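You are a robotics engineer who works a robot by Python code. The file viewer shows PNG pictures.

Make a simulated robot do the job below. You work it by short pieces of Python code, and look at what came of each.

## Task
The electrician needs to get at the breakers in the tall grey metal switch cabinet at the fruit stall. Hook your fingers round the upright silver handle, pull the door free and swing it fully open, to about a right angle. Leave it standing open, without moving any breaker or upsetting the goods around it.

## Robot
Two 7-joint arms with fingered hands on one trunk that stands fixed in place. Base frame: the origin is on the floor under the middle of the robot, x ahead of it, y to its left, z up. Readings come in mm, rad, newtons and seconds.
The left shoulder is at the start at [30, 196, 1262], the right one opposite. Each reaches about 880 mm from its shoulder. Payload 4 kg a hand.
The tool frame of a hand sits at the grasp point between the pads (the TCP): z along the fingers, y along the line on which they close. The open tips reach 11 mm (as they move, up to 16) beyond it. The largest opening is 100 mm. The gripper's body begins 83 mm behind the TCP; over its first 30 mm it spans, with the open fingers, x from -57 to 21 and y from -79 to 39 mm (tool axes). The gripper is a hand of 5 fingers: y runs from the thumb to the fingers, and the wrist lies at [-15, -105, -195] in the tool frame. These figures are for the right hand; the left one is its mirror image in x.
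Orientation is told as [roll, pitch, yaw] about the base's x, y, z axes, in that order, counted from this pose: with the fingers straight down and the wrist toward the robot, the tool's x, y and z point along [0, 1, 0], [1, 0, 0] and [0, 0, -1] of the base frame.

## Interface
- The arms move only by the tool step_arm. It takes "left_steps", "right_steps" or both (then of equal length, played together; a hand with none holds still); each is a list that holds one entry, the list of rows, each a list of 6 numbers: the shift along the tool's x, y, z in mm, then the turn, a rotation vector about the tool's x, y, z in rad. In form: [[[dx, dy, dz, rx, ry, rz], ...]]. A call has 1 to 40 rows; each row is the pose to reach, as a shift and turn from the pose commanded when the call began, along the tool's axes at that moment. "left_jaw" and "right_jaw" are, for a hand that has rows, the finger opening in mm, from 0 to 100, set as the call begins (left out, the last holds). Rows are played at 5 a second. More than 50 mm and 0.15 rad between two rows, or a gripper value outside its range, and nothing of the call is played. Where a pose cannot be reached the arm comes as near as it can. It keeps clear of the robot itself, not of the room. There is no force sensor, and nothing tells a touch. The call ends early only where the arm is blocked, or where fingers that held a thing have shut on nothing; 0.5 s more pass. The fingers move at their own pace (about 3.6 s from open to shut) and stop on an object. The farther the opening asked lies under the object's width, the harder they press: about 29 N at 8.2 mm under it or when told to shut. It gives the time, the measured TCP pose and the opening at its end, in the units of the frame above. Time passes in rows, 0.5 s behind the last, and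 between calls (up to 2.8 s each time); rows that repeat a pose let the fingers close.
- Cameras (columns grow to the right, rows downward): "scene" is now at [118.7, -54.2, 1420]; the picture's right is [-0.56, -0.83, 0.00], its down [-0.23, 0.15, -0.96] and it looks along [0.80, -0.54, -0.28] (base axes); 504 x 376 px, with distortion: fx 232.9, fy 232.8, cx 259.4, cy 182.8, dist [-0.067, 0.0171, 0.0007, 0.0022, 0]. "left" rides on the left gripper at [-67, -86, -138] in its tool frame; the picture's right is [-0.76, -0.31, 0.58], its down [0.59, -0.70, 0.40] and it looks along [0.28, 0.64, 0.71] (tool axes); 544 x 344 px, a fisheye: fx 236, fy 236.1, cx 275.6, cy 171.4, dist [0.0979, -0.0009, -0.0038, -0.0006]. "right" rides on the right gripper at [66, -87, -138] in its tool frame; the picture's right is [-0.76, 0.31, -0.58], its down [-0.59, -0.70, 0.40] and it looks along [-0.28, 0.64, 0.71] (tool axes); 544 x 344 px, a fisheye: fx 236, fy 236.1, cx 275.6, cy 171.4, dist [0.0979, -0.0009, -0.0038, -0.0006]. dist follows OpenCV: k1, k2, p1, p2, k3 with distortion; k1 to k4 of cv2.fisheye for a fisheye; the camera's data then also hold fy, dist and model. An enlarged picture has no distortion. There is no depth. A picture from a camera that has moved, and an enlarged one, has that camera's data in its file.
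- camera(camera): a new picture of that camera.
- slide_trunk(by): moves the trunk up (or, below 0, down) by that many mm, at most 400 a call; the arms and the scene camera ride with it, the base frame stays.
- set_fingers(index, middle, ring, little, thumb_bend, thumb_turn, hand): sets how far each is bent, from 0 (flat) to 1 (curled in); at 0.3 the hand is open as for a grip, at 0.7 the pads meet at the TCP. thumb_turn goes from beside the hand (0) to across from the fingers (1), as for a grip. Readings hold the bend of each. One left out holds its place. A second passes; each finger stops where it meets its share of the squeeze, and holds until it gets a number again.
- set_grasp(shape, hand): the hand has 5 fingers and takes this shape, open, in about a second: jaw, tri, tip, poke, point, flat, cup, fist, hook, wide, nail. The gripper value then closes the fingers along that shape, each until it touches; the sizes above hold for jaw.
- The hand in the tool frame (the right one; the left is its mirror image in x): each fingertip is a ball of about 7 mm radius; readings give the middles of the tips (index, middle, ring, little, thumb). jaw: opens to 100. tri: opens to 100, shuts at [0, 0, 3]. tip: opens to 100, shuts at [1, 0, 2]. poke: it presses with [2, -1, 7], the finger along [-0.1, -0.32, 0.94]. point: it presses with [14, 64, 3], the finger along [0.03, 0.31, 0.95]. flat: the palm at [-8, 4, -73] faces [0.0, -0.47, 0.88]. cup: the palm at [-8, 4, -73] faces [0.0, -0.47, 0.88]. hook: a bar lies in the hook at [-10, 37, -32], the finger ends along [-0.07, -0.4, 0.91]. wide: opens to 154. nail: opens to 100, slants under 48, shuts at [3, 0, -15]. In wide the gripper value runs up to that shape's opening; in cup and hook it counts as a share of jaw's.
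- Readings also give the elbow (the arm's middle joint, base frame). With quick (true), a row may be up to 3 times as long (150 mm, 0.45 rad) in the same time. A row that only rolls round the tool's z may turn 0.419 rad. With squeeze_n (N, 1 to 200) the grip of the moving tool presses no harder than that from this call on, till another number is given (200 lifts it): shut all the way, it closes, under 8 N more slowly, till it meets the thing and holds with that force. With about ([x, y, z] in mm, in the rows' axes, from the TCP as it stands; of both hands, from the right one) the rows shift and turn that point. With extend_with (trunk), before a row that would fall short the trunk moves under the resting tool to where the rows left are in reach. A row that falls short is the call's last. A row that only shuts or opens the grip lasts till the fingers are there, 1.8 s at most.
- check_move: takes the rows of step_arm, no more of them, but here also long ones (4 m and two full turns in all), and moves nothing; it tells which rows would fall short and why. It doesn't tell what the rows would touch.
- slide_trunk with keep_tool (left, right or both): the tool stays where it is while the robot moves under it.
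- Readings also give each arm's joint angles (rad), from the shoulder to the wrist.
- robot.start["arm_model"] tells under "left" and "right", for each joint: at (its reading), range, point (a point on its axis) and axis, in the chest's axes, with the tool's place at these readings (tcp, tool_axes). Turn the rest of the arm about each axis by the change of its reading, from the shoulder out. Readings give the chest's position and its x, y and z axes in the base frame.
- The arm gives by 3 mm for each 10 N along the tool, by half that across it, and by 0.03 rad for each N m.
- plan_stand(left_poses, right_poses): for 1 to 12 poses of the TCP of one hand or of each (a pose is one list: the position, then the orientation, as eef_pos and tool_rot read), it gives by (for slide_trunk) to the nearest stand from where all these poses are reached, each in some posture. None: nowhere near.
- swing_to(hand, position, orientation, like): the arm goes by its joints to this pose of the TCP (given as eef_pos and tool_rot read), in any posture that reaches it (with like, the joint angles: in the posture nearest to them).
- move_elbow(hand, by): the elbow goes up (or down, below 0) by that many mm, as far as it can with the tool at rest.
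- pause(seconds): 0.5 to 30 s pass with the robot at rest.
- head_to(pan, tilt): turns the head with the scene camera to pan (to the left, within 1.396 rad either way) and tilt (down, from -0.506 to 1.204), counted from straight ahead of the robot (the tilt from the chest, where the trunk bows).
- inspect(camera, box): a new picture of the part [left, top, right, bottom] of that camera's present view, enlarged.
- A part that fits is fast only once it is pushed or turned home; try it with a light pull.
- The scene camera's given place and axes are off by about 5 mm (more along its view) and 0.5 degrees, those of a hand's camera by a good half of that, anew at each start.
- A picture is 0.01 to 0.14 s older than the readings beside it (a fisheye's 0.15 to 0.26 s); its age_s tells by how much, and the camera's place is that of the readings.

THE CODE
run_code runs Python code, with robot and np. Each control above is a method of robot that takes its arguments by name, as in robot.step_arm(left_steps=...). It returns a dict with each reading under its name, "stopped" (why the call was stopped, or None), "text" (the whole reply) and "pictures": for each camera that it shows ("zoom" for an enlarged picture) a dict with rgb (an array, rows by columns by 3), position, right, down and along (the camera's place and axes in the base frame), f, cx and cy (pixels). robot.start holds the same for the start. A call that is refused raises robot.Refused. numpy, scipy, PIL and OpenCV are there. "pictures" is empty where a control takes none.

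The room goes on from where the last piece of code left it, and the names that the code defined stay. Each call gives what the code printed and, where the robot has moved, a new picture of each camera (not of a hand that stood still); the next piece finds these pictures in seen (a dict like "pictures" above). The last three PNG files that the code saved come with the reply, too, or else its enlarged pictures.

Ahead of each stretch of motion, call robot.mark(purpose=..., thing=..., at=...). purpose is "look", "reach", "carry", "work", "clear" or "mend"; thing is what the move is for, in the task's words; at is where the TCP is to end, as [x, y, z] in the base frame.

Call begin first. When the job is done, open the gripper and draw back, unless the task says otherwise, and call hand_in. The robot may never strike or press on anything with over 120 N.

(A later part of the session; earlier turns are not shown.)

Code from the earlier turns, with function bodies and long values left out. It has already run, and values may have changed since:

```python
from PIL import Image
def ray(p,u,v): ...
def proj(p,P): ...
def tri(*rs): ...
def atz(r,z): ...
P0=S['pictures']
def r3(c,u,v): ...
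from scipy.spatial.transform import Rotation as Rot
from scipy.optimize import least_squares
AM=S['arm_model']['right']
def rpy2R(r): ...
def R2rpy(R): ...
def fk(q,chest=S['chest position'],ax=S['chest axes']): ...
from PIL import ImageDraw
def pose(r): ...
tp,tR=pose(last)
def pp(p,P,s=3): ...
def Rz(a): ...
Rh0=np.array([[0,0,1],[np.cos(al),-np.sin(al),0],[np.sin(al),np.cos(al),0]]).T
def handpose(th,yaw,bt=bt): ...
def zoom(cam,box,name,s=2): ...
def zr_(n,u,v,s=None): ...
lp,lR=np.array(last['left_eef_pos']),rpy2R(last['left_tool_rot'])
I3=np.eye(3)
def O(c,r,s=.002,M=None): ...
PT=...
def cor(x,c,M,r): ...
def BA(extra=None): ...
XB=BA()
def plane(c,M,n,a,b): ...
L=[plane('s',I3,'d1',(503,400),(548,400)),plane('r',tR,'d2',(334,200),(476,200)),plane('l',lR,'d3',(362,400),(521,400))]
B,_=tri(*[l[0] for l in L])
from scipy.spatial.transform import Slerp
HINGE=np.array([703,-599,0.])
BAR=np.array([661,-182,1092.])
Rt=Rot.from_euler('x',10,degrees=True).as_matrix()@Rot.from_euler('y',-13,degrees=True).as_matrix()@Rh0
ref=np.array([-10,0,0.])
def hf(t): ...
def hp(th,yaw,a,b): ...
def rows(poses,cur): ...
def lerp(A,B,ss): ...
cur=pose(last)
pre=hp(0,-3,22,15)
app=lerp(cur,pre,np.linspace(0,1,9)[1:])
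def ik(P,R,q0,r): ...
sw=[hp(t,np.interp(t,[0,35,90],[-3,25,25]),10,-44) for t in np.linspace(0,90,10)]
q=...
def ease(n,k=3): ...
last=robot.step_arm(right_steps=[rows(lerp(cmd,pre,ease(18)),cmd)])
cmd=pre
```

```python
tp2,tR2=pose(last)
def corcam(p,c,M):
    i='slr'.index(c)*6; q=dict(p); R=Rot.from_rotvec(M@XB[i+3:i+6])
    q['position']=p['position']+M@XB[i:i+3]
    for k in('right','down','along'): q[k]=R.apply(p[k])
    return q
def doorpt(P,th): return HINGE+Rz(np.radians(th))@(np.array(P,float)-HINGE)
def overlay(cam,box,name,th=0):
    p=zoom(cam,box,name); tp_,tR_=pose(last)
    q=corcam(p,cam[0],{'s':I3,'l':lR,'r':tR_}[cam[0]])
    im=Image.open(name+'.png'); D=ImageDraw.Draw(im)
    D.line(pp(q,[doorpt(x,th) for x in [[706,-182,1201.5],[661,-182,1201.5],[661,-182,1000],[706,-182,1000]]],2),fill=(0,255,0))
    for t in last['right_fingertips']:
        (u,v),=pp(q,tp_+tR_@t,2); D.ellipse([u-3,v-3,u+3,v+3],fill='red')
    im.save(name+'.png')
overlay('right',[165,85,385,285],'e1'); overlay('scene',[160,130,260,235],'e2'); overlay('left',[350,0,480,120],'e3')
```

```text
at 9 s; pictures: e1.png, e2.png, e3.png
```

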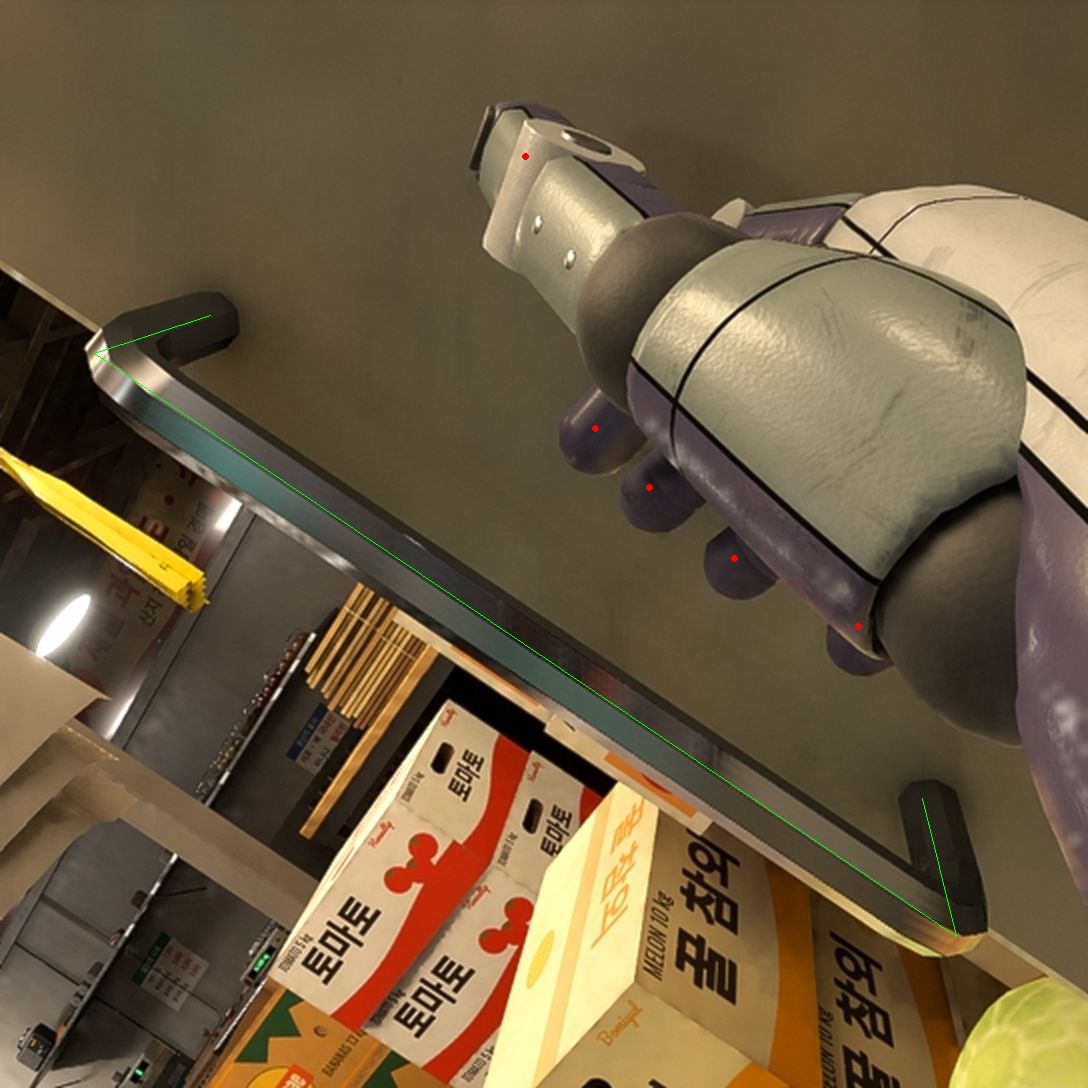

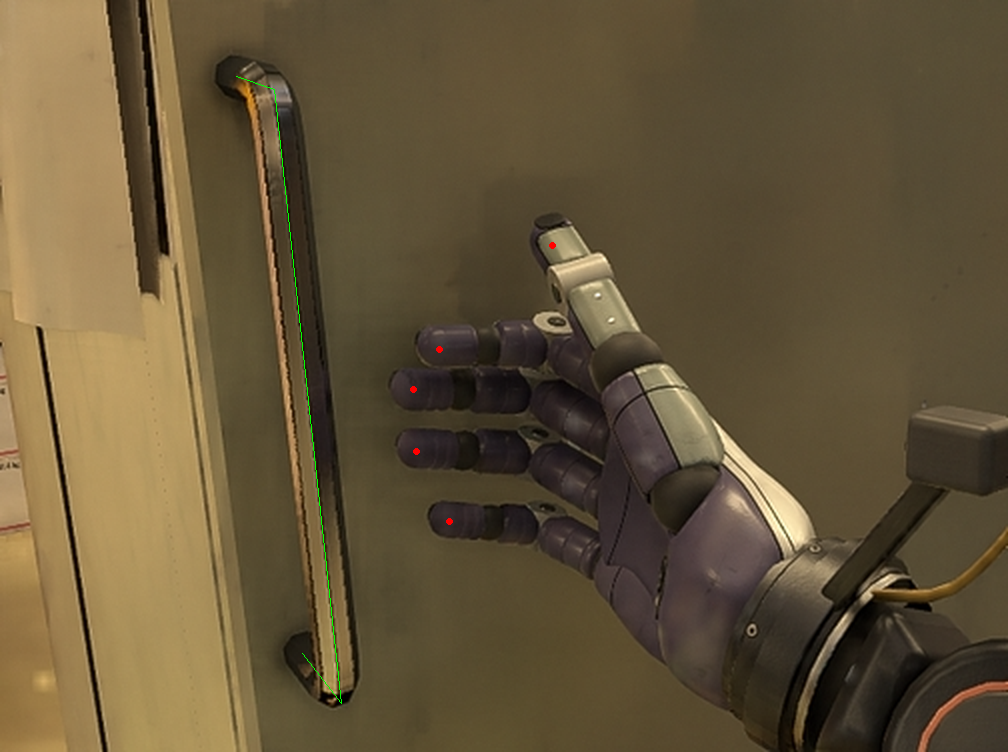

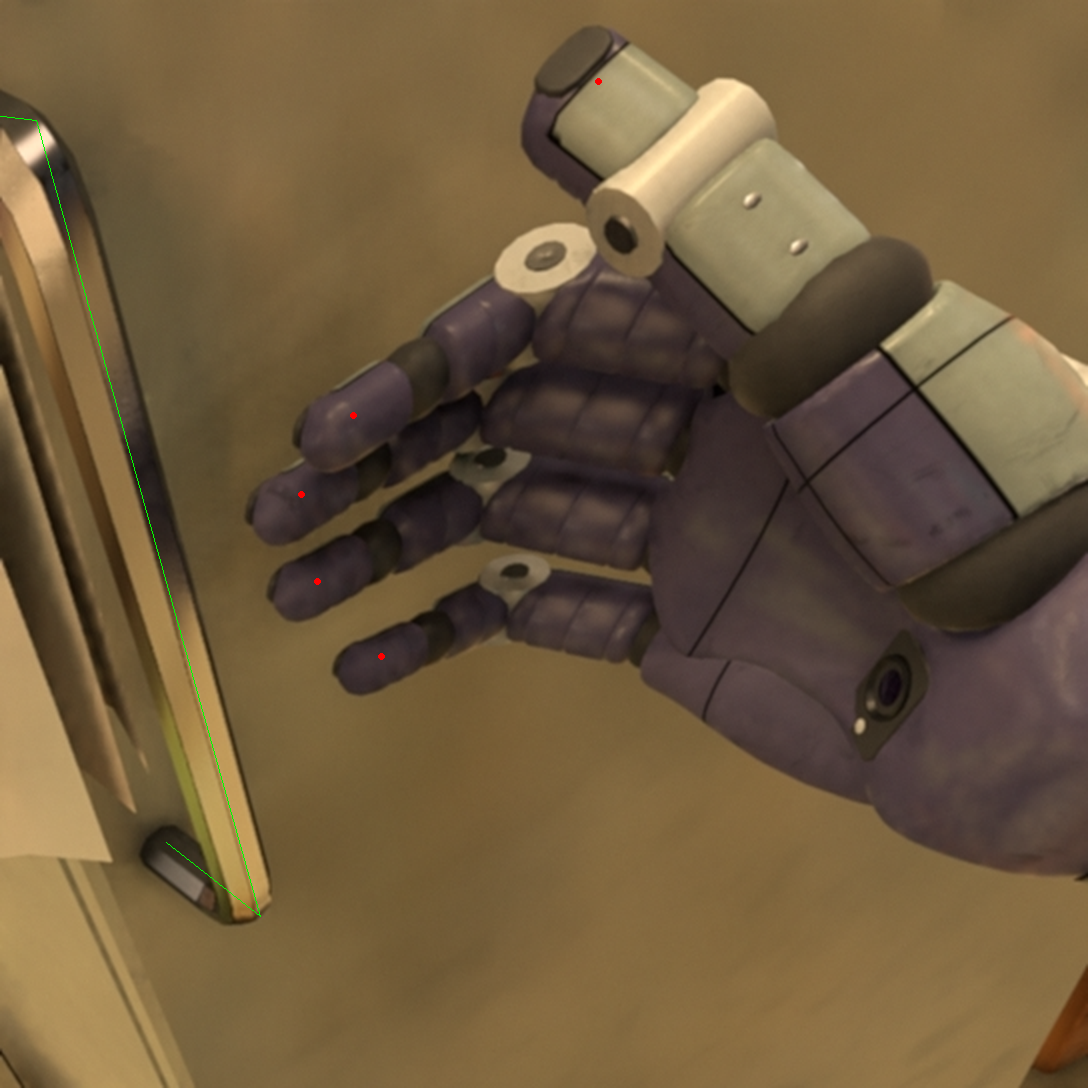

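```python
cur=pose(last)
path=[hp(0,-3,a,b) for a,b in [(20,12),(13,7),(9,-1),(8.5,-11),(8.5,-21),(8.5,-31),(8.5,-39),(9,-44)]]
robot.mark(purpose='reach',thing='upright silver handle',at=[float(x) for x in path[-1][0]])
last=robot.step_arm(right_steps=[rows(path,cur)])
cmd=path[-1]
def rep():
    print('stopped',last['stopped'],'t',last['clock']); print('pos',last['right_eef_pos'],'cmd',cmd[0].round(1),'rot err',Rot.from_matrix(pose(last)[1]@cmd[1].T).as_rotvec().round(3))
    print('bend',last['right_bend'],'w',last['right_gripper_width'],'q',last['right_joint angles'],'elbow',last['right_elbow']); print(hf(last['right_fingertips']).round(1))
rep()
overlay('right',[200,60,420,260],'e1'); overlay('scene',[150,130,250,235],'e2'); overlay('left',[340,0,460,120],'e3')
```

```text
stopped None t 11.0
pos [650.6, -137.5, 1101.9] cmd [ 652.  -139.2 1101.6] rot err [0.004 0.003 0.001]
bend [0.48, 0.42, 0.47, 0.58, 0.73, 0.13] w 39.9 q [0.604, 0.222, -0.002, 1.908, 0.867, -0.593, 1.213] elbow [239.1, -274.1, 817.8]
[[ 28.4 -29.   20.3]
 [ 37.8 -21.8   5.2]
 [ 35.1 -20.5 -15.5]
 [ 25.8 -26.8 -38.6]
 [ 13.8 -64.7  53.3]]
at 11 s; pictures: scene, right, e1.png, e2.png, e3.png
```

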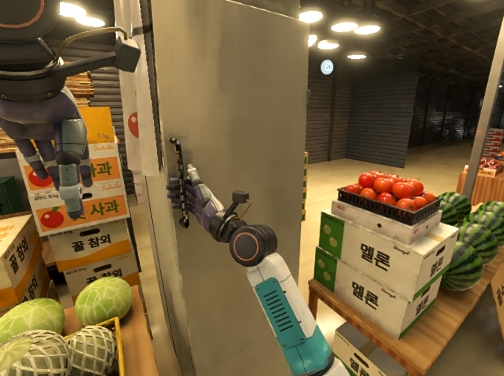

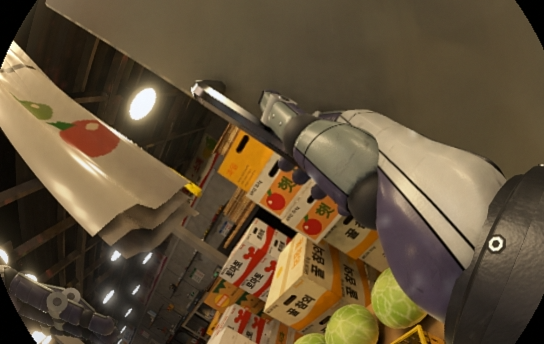

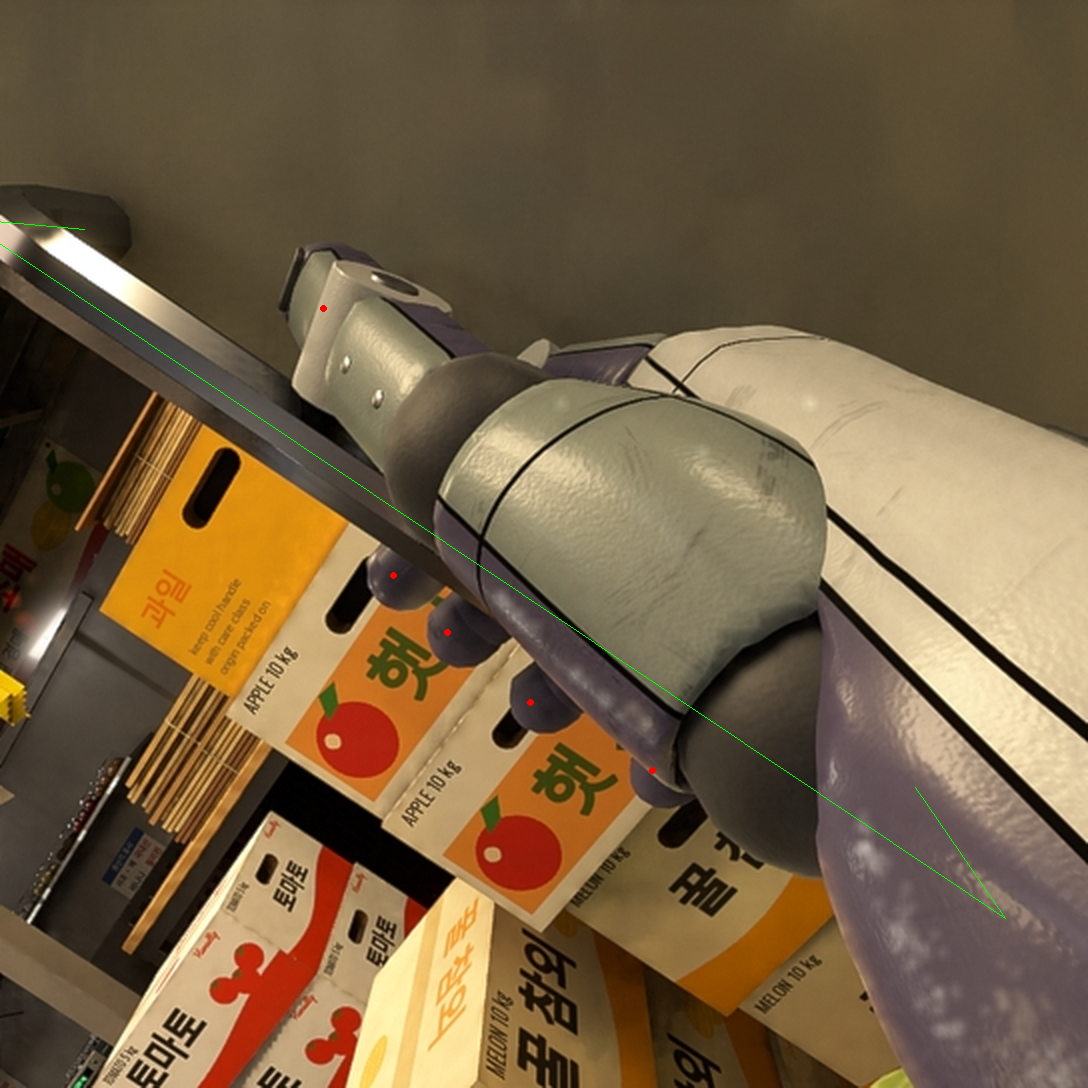

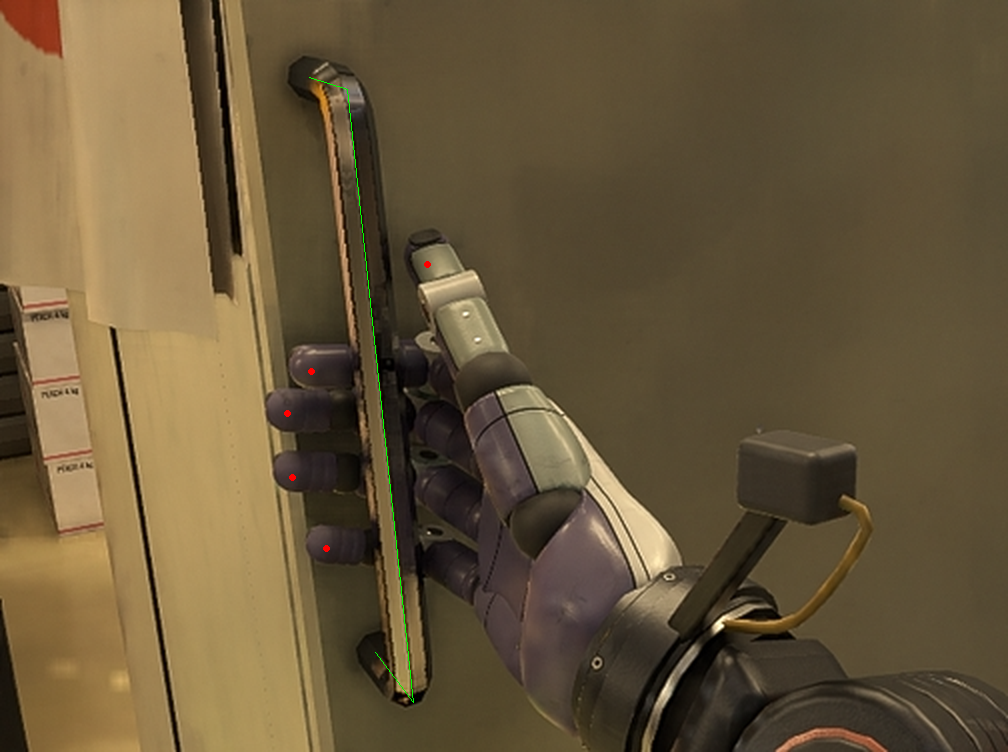

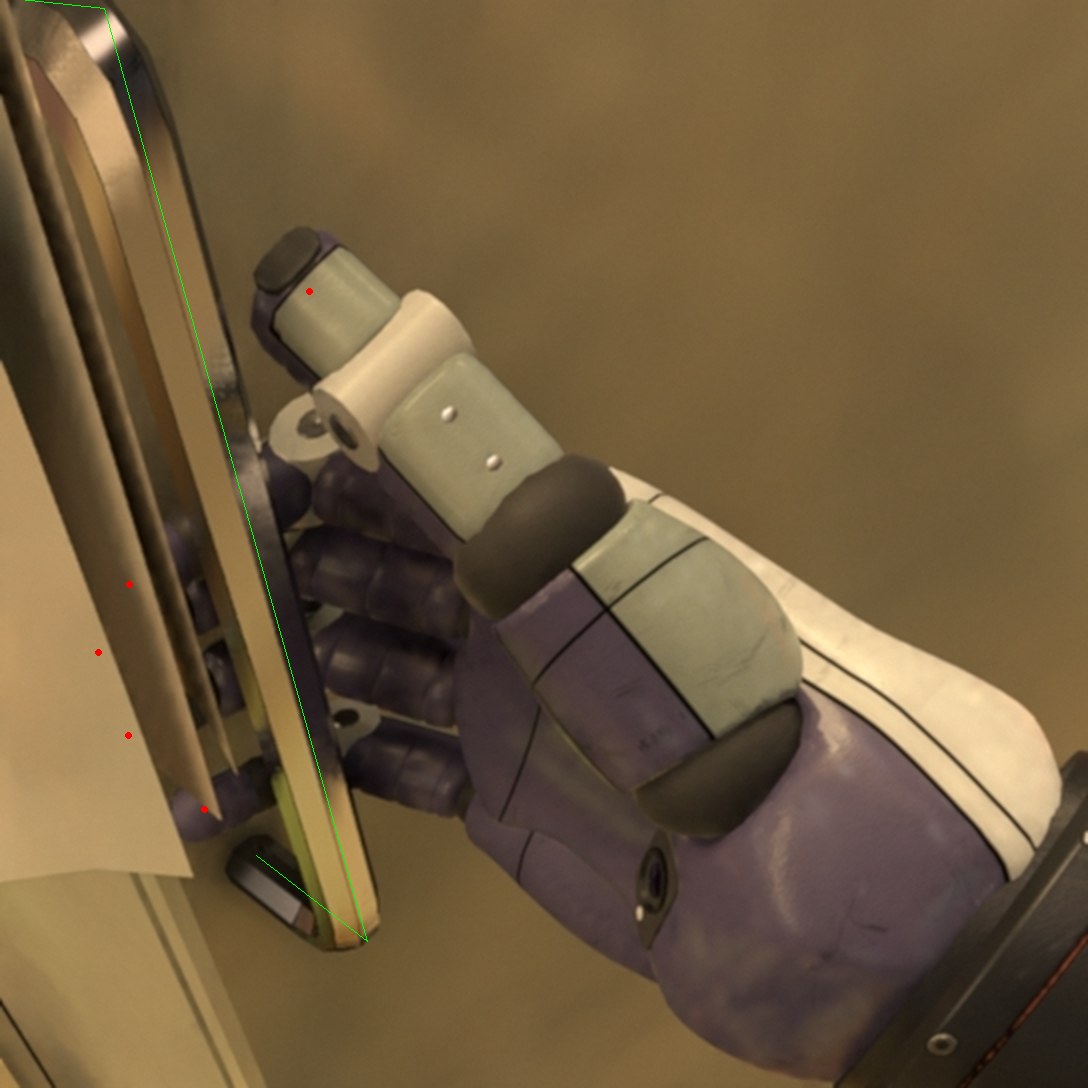

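```python
cur=pose(last)
ths=[0.4,0.9,1.5,2.1,2.8,3.6,4.5,5.6,7,8.8,11,13.5,16,18.5,21,23.5,26,28,29.3,30]
yawf=lambda t: float(np.interp(t,[0,25,40,90],[-3,20,26,26]))
path=[hp(t,yawf(t),10,-45) for t in ths]
robot.mark(purpose='work',thing='cabinet door, by its silver handle',at=[float(x) for x in path[-1][0]])
last=robot.step_arm(right_steps=[rows(path,cur)],right_jaw=85)
cmd=path[-1]; rep()
overlay('right',[170,50,420,260],'e1',30); overlay('scene',[200,110,340,290],'e2',30)
```

```text
stopped None t 16.0
pos [433.2, -224.2, 1101.4] cmd [ 430.5 -223.3 1101.6] rot err [-0.001 -0.003 -0.001]
bend [0.58, 0.51, 0.56, 0.67, 0.72, 0.13] w 34.2 q [0.138, 0.536, 0.475, 2.231, 1.936, -0.887, 0.864] elbow [88.3, -382.3, 812.4]
[[ 19.7 -25.2  18.9]
 [ 29.2 -18.2   3.4]
 [ 26.4 -19.2 -16.1]
 [ 17.5 -24.5 -38.9]
 [ 13.5 -65.2  53.8]]
at 16 s; pictures: scene, right, e1.png, e2.png
```

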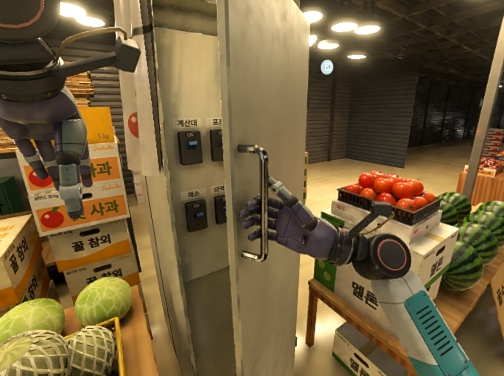

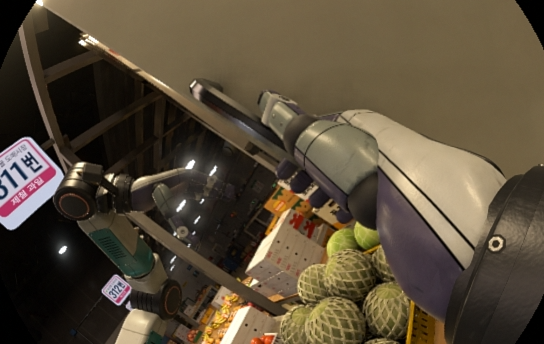

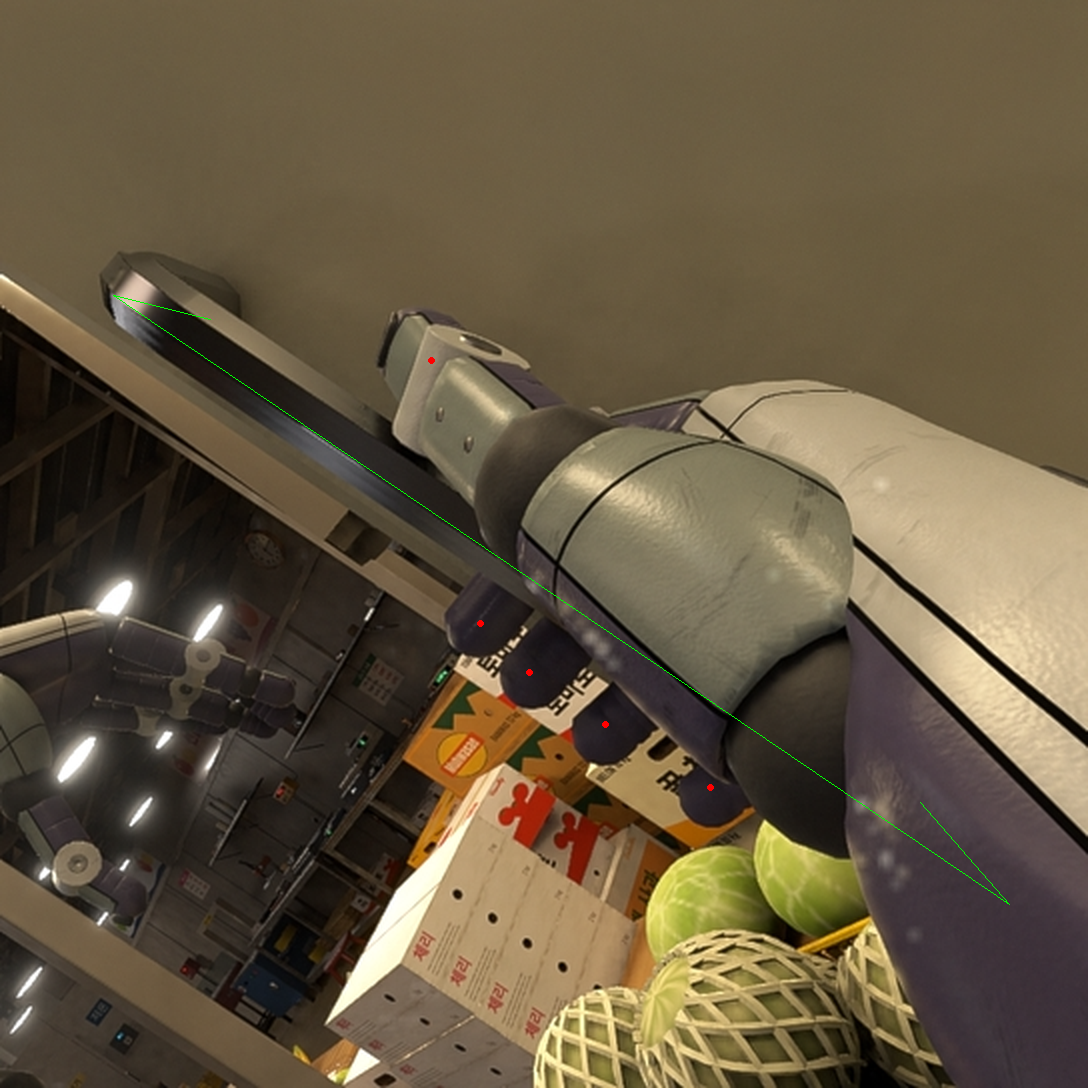

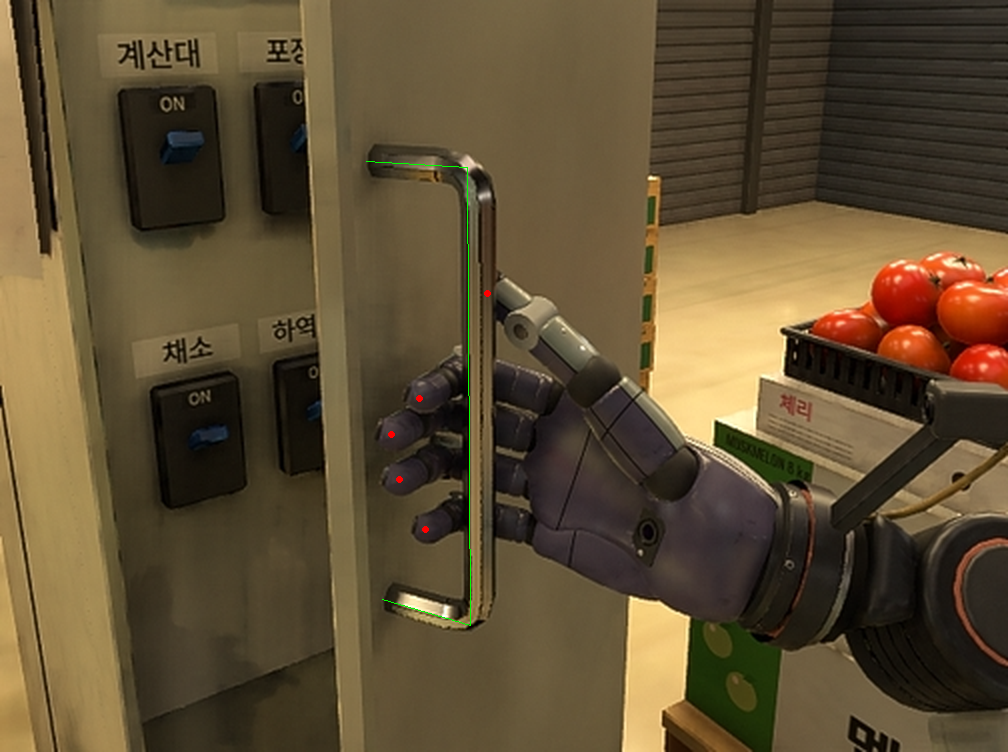

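```python
robot.mark(purpose='look',thing='room for the door and arm to swing',at=last['right_eef_pos'])
last=robot.head_to(pan=-1.0,tilt=0.278)
p=robot.camera(camera='scene')['pictures']['scene']
def camM(p): return np.stack([p['right'],p['down'],p['along']],1)@np.stack([P0['scene'][k] for k in('right','down','along')],1).T
q=corcam(p,'s',camM(p))
im=Image.fromarray(p['rgb']).resize((1512,1128),Image.LANCZOS); D=ImageDraw.Draw(im)
sw=[hp(t,yawf(t),2,-44) for t in np.linspace(30,90,13)]
D.line(pp(q,[P+R@[-15,-105,-195] for P,R in sw]),fill='red',width=2); D.line(pp(q,[P for P,R in sw]),fill=(0,255,0),width=2)
im.save('s.png')
print(robot.check_move(right_steps=[rows(sw,pose(last))])['text'])
```

```text
every row is in reach
right fingertips at the last pose, as now bent (base frame): [[294.0, -616.0, 1111.0], [299.0, -606.0, 1096.0], [297.0, -607.0, 1076.0], [292.0, -616.0, 1053.0], [306.0, -655.0, 1146.0]]
at 17 s; pictures: scene, s.png
```

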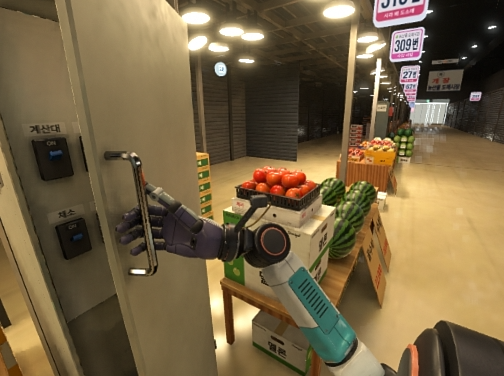

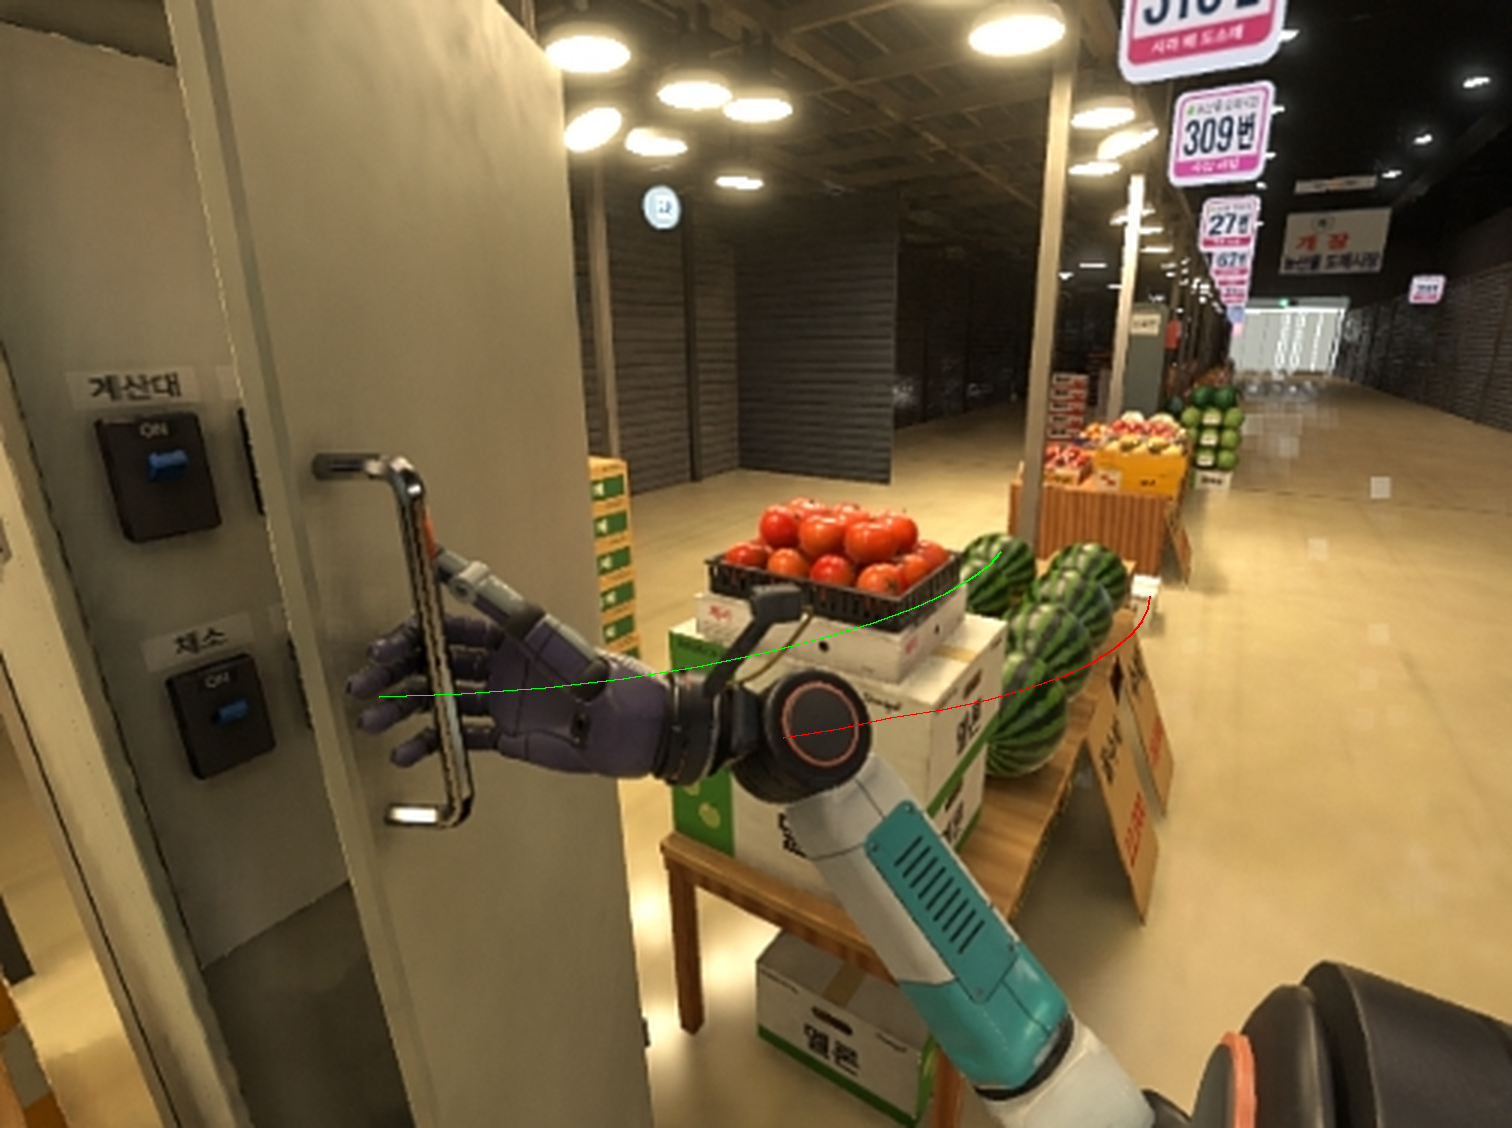

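```python
cur=pose(last)
ths=30+57*ease(24,4)
path=[hp(t,yawf(t),float(np.interp(t,[30,50],[8,1])),-44) for t in ths]
robot.mark(purpose='work',thing='cabinet door, by its silver handle',at=[float(x) for x in path[-1][0]])
last=robot.step_arm(right_steps=[rows(path,cur)],right_jaw=66)
cmd=path[-1]; rep()
def overlay(cam,box,name,th=0):
    p=zoom(cam,box,name); tp_,tR_=pose(last)
    q=corcam(p,cam[0],{'s':camM(p),'l':lR,'r':tR_}[cam[0]])
    im=Image.open(name+'.png'); D=ImageDraw.Draw(im)
    D.line(pp(q,[doorpt(x,th) for x in [[706,-182,1201.5],[661,-182,1201.5],[661,-182,1000],[706,-182,1000]]],2),fill=(0,255,0))
    D.line(pp(q,[doorpt(x,th) for x in [[706,-166,1250],[706,-166,950]]],2),fill=(0,255,255))
    for t in last['right_fingertips']:
        (u,v),=pp(q,tp_+tR_@t,2); D.ellipse([u-3,v-3,u+3,v+3],fill='red')
    im.save(name+'.png')
overlay('right',[170,50,420,260],'e1',87); overlay('scene',[290,120,410,240],'e2',87)
```

```text
stopped None t 22.4
pos [262.1, -583.8, 1102.5] cmd [ 262.9 -582.5 1101.6] rot err [-0.004  0.001  0.006]
bend [0.71, 0.64, 0.69, 0.74, 0.72, 0.13] w 26.3 q [0.019, 0.949, 1.173, 1.147, 2.51, -1.883, 0.609] elbow [49.7, -491.6, 923.9]
[[  8.3 -24.3  15.8]
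 [ 17.3 -17.3   1. ]
 [ 13.3 -16.6 -18.2]
 [  6.8 -22.4 -38.5]
 [ 13.9 -66.1  54.5]]
at 22 s; pictures: scene, right, e1.png, e2.png
```

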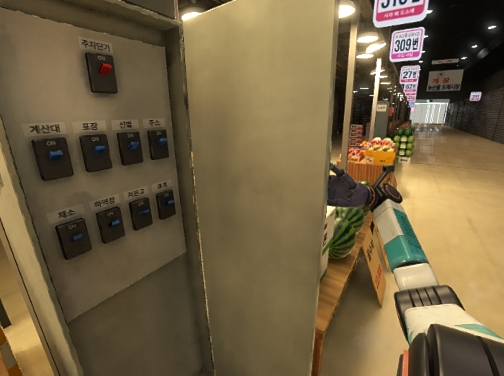

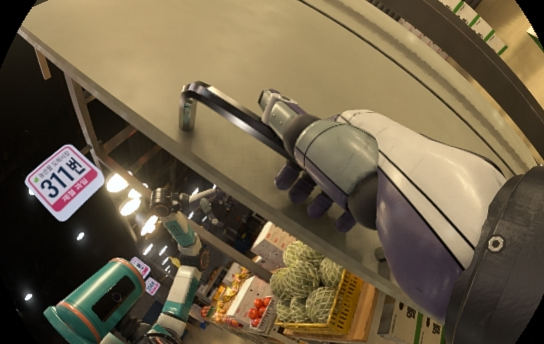

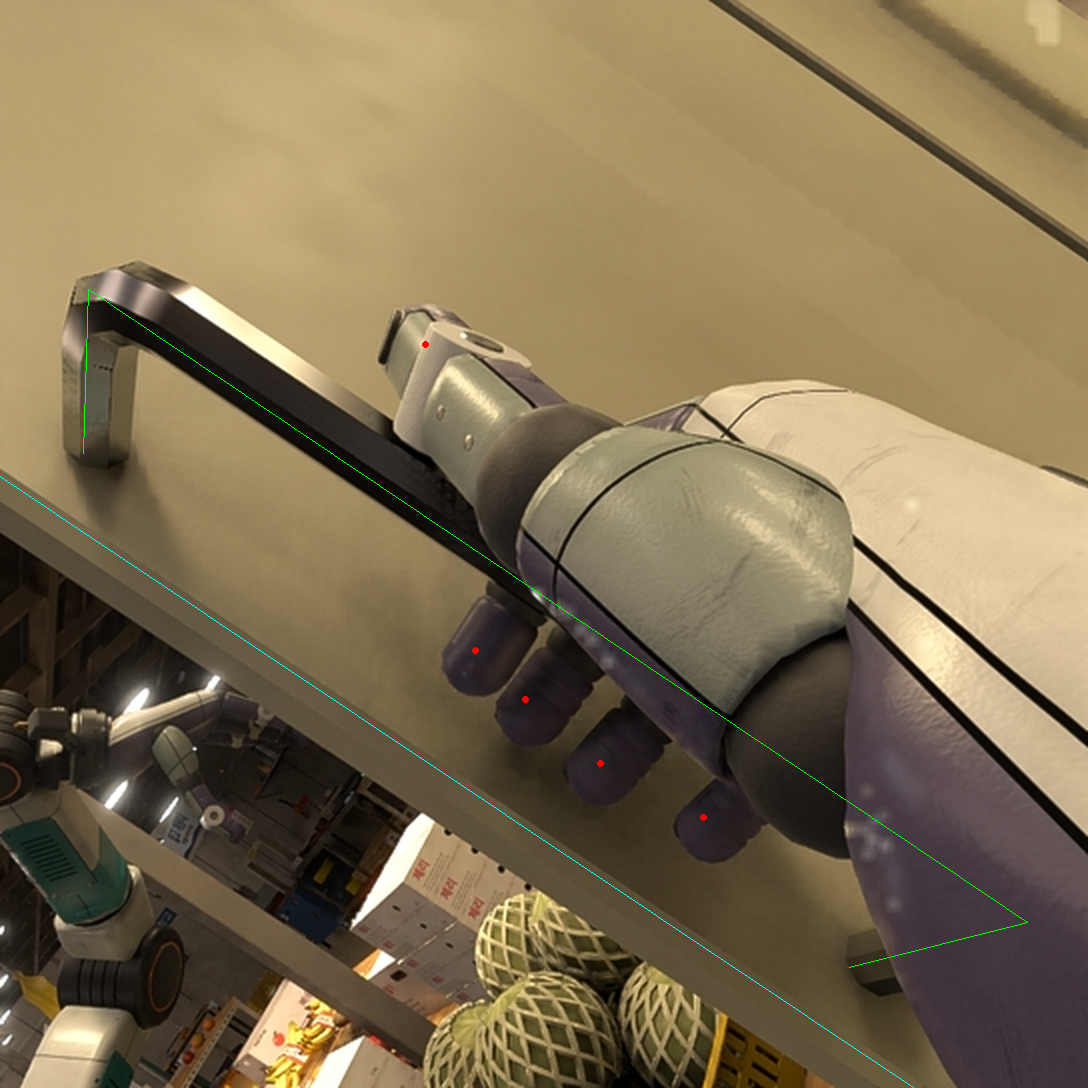

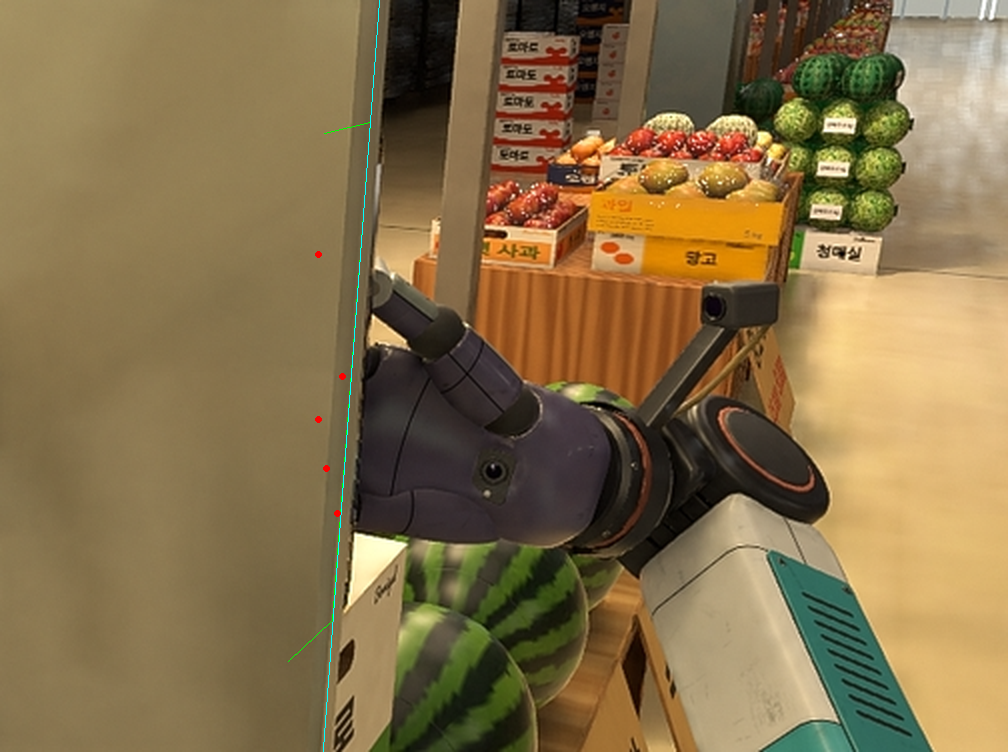

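```python
cur=pose(last)
path=[hp(t,26,1,-44) for t in (87.6,88.5,89.4,90.2,90.7,91)]
robot.mark(purpose='work',thing='cabinet door, by its silver handle',at=[float(x) for x in path[-1][0]])
last=robot.step_arm(right_steps=[rows(path,cur)])
cmd=path[-1]; rep()
overlay('right',[170,50,420,260],'e1',91); overlay('scene',[290,120,410,240],'e2',91)
REL=[(25,1,-44),(23,1,-44),(20,0,-43),(17,0,-42),(14,0,-39),(11,0,-33),(8,0,-23),(5,1,-10),(2,5,4),(-2,15,17),(-6,32,29),(-10,54,41),(-14,78,53),(-18,100,65),(-21,116,75),(-23,124,80)]
rel=[hp(91,*x) for x in REL]
for P,R in rel: print(P.round(),(P+R@[-15,-105,-195]).round(),(P+R@[-10,44,-3]).round())
print(robot.check_move(right_steps=[rows(rel,pose(last))])['text'])
```

```text
stopped None t 23.8
pos [266.2, -610.5, 1100.7] cmd [ 265.3 -611.7 1101.6] rot err [ 0.002 -0.005 -0.002]
bend [0.71, 0.64, 0.69, 0.74, 0.72, 0.13] w 26.3 q [0.072, 1.038, 1.122, 0.953, 2.503, -1.953, 0.539] elbow [60.7, -507.8, 946.0]
[[  8.3 -24.3  15.8]
 [ 17.3 -17.3   1. ]
 [ 13.3 -16.6 -18.2]
 [  6.8 -22.4 -38.5]
 [ 13.9 -66.1  54.5]]
[ 266. -611. 1102.] [ 168. -795. 1025.] [ 311. -612. 1097.]
[ 267. -611. 1102.] [ 163. -791. 1025.] [ 312. -613. 1097.]
[ 271. -610. 1102.] [ 157. -785. 1025.] [ 315. -615. 1097.]
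[ 273. -610. 1102.] [ 150. -779. 1025.] [ 317. -618. 1097.]
[ 276. -613. 1102.] [ 144. -774. 1025.] [ 320. -622. 1097.]
[ 279. -618. 1102.] [ 139. -772. 1025.] [ 322. -630. 1097.]
[ 282. -627. 1102.] [ 134. -774. 1025.] [ 324. -642. 1097.]
[ 283. -640. 1102.] [ 128. -779. 1025.] [ 325. -657. 1097.]
[ 280. -654. 1102.] [ 117. -785. 1025.] [ 321. -673. 1097.]
[ 269. -666. 1102.] [  98. -785. 1025.] [ 309. -688. 1097.]
[ 250. -675. 1102.] [  71. -782. 1025.] [ 288. -699. 1097.]
[ 224. -681. 1102.] [  38. -775. 1025.] [ 260. -707. 1097.]
[ 196. -682. 1102.] [   4. -763. 1025.] [ 230. -711. 1097.]
[ 169. -680. 1102.] [ -28. -747. 1025.] [ 201. -712. 1097.]
[ 149. -677. 1102.] [ -51. -734. 1025.] [ 179. -711. 1097.]
[ 139. -674. 1102.] [ -64. -724. 1025.] [ 168. -708. 1097.]
every row is in reach
right fingertips at the last pose, as now bent (base frame): [[140.0, -699.0, 1108.0], [150.0, -696.0, 1093.0], [148.0, -693.0, 1075.0], [139.0, -697.0, 1054.0], [128.0, -740.0, 1146.0]]
at 24 s; pictures: scene, right, e1.png, e2.png
```

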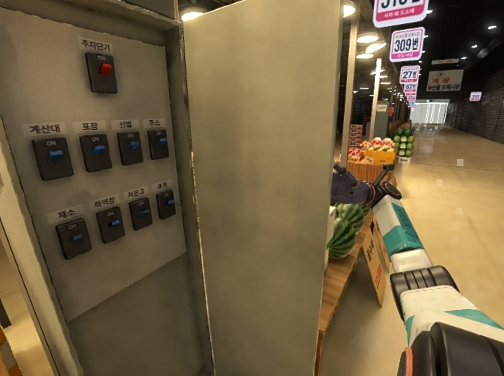

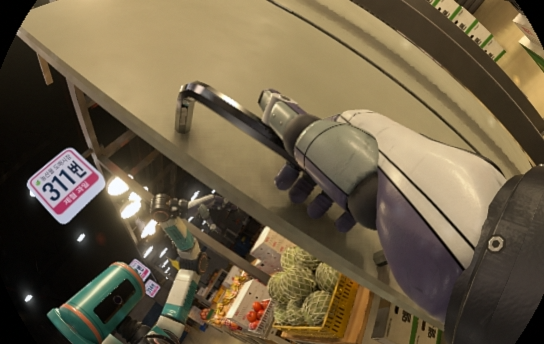

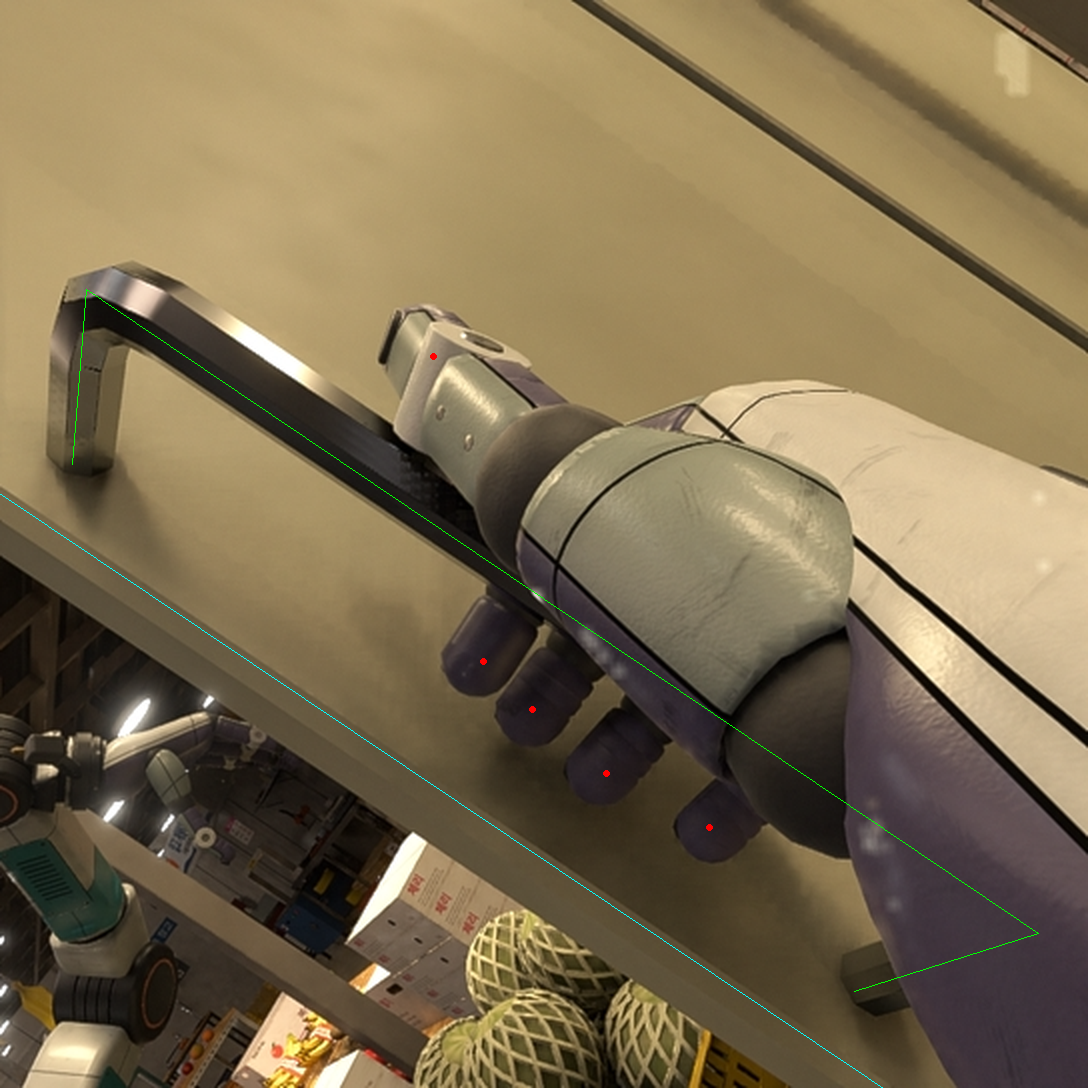

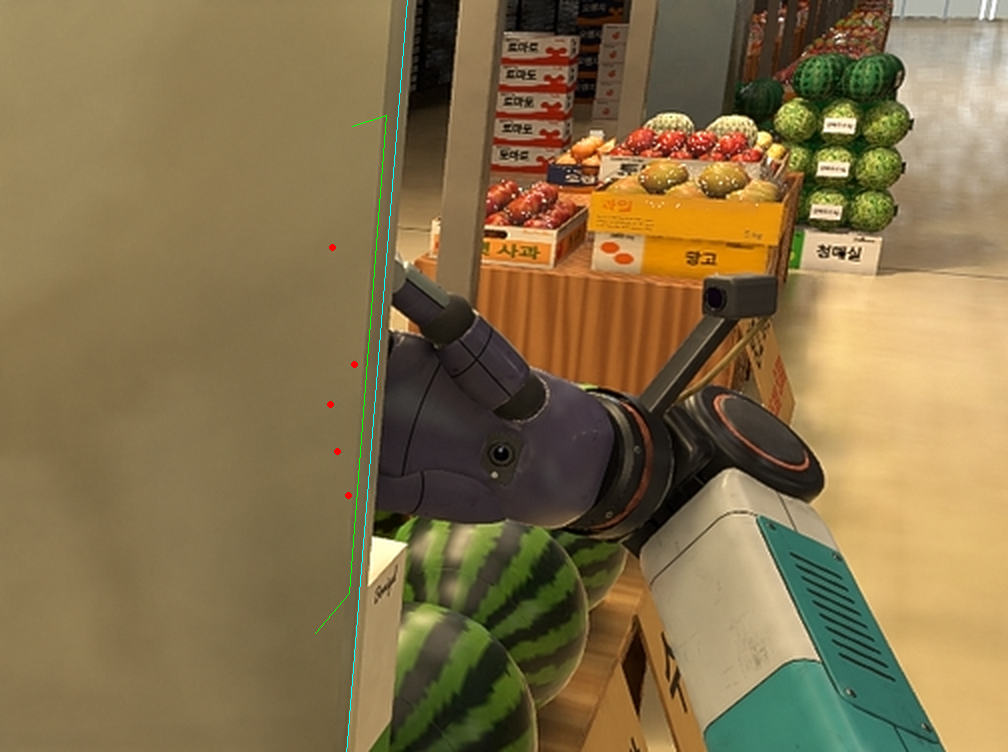

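```python
robot.mark(purpose='clear',thing='upright silver handle',at=[float(x) for x in rel[-1][0]])
last=robot.step_arm(right_steps=[rows(rel,pose(last))],right_jaw=100)
cmd=rel[-1]; rep()
overlay('right',[60,60,360,340],'e1',91); overlay('scene',[290,120,410,240],'e2',91); zoom('scene',[15,25,195,270],'e3')
```

```text
stopped None t 27.4
pos [139.8, -673.9, 1102.7] cmd [ 138.7 -674.1 1101.6] rot err [ 0.003  0.006 -0.002]
bend [0.48, 0.41, 0.47, 0.58, 0.72, 0.13] w 40.1 q [-0.302, 0.702, 1.81, 1.395, 2.169, -1.504, 0.618] elbow [-51.1, -440.6, 882.2]
[[ 29.2 -29.5  21.2]
 [ 38.9 -22.2   5.2]
 [ 36.2 -20.6 -15.2]
 [ 25.2 -26.5 -38. ]
 [ 13.9 -66.1  54.5]]
at 27 s; pictures: scene, right, e1.png, e2.png, e3.png
```

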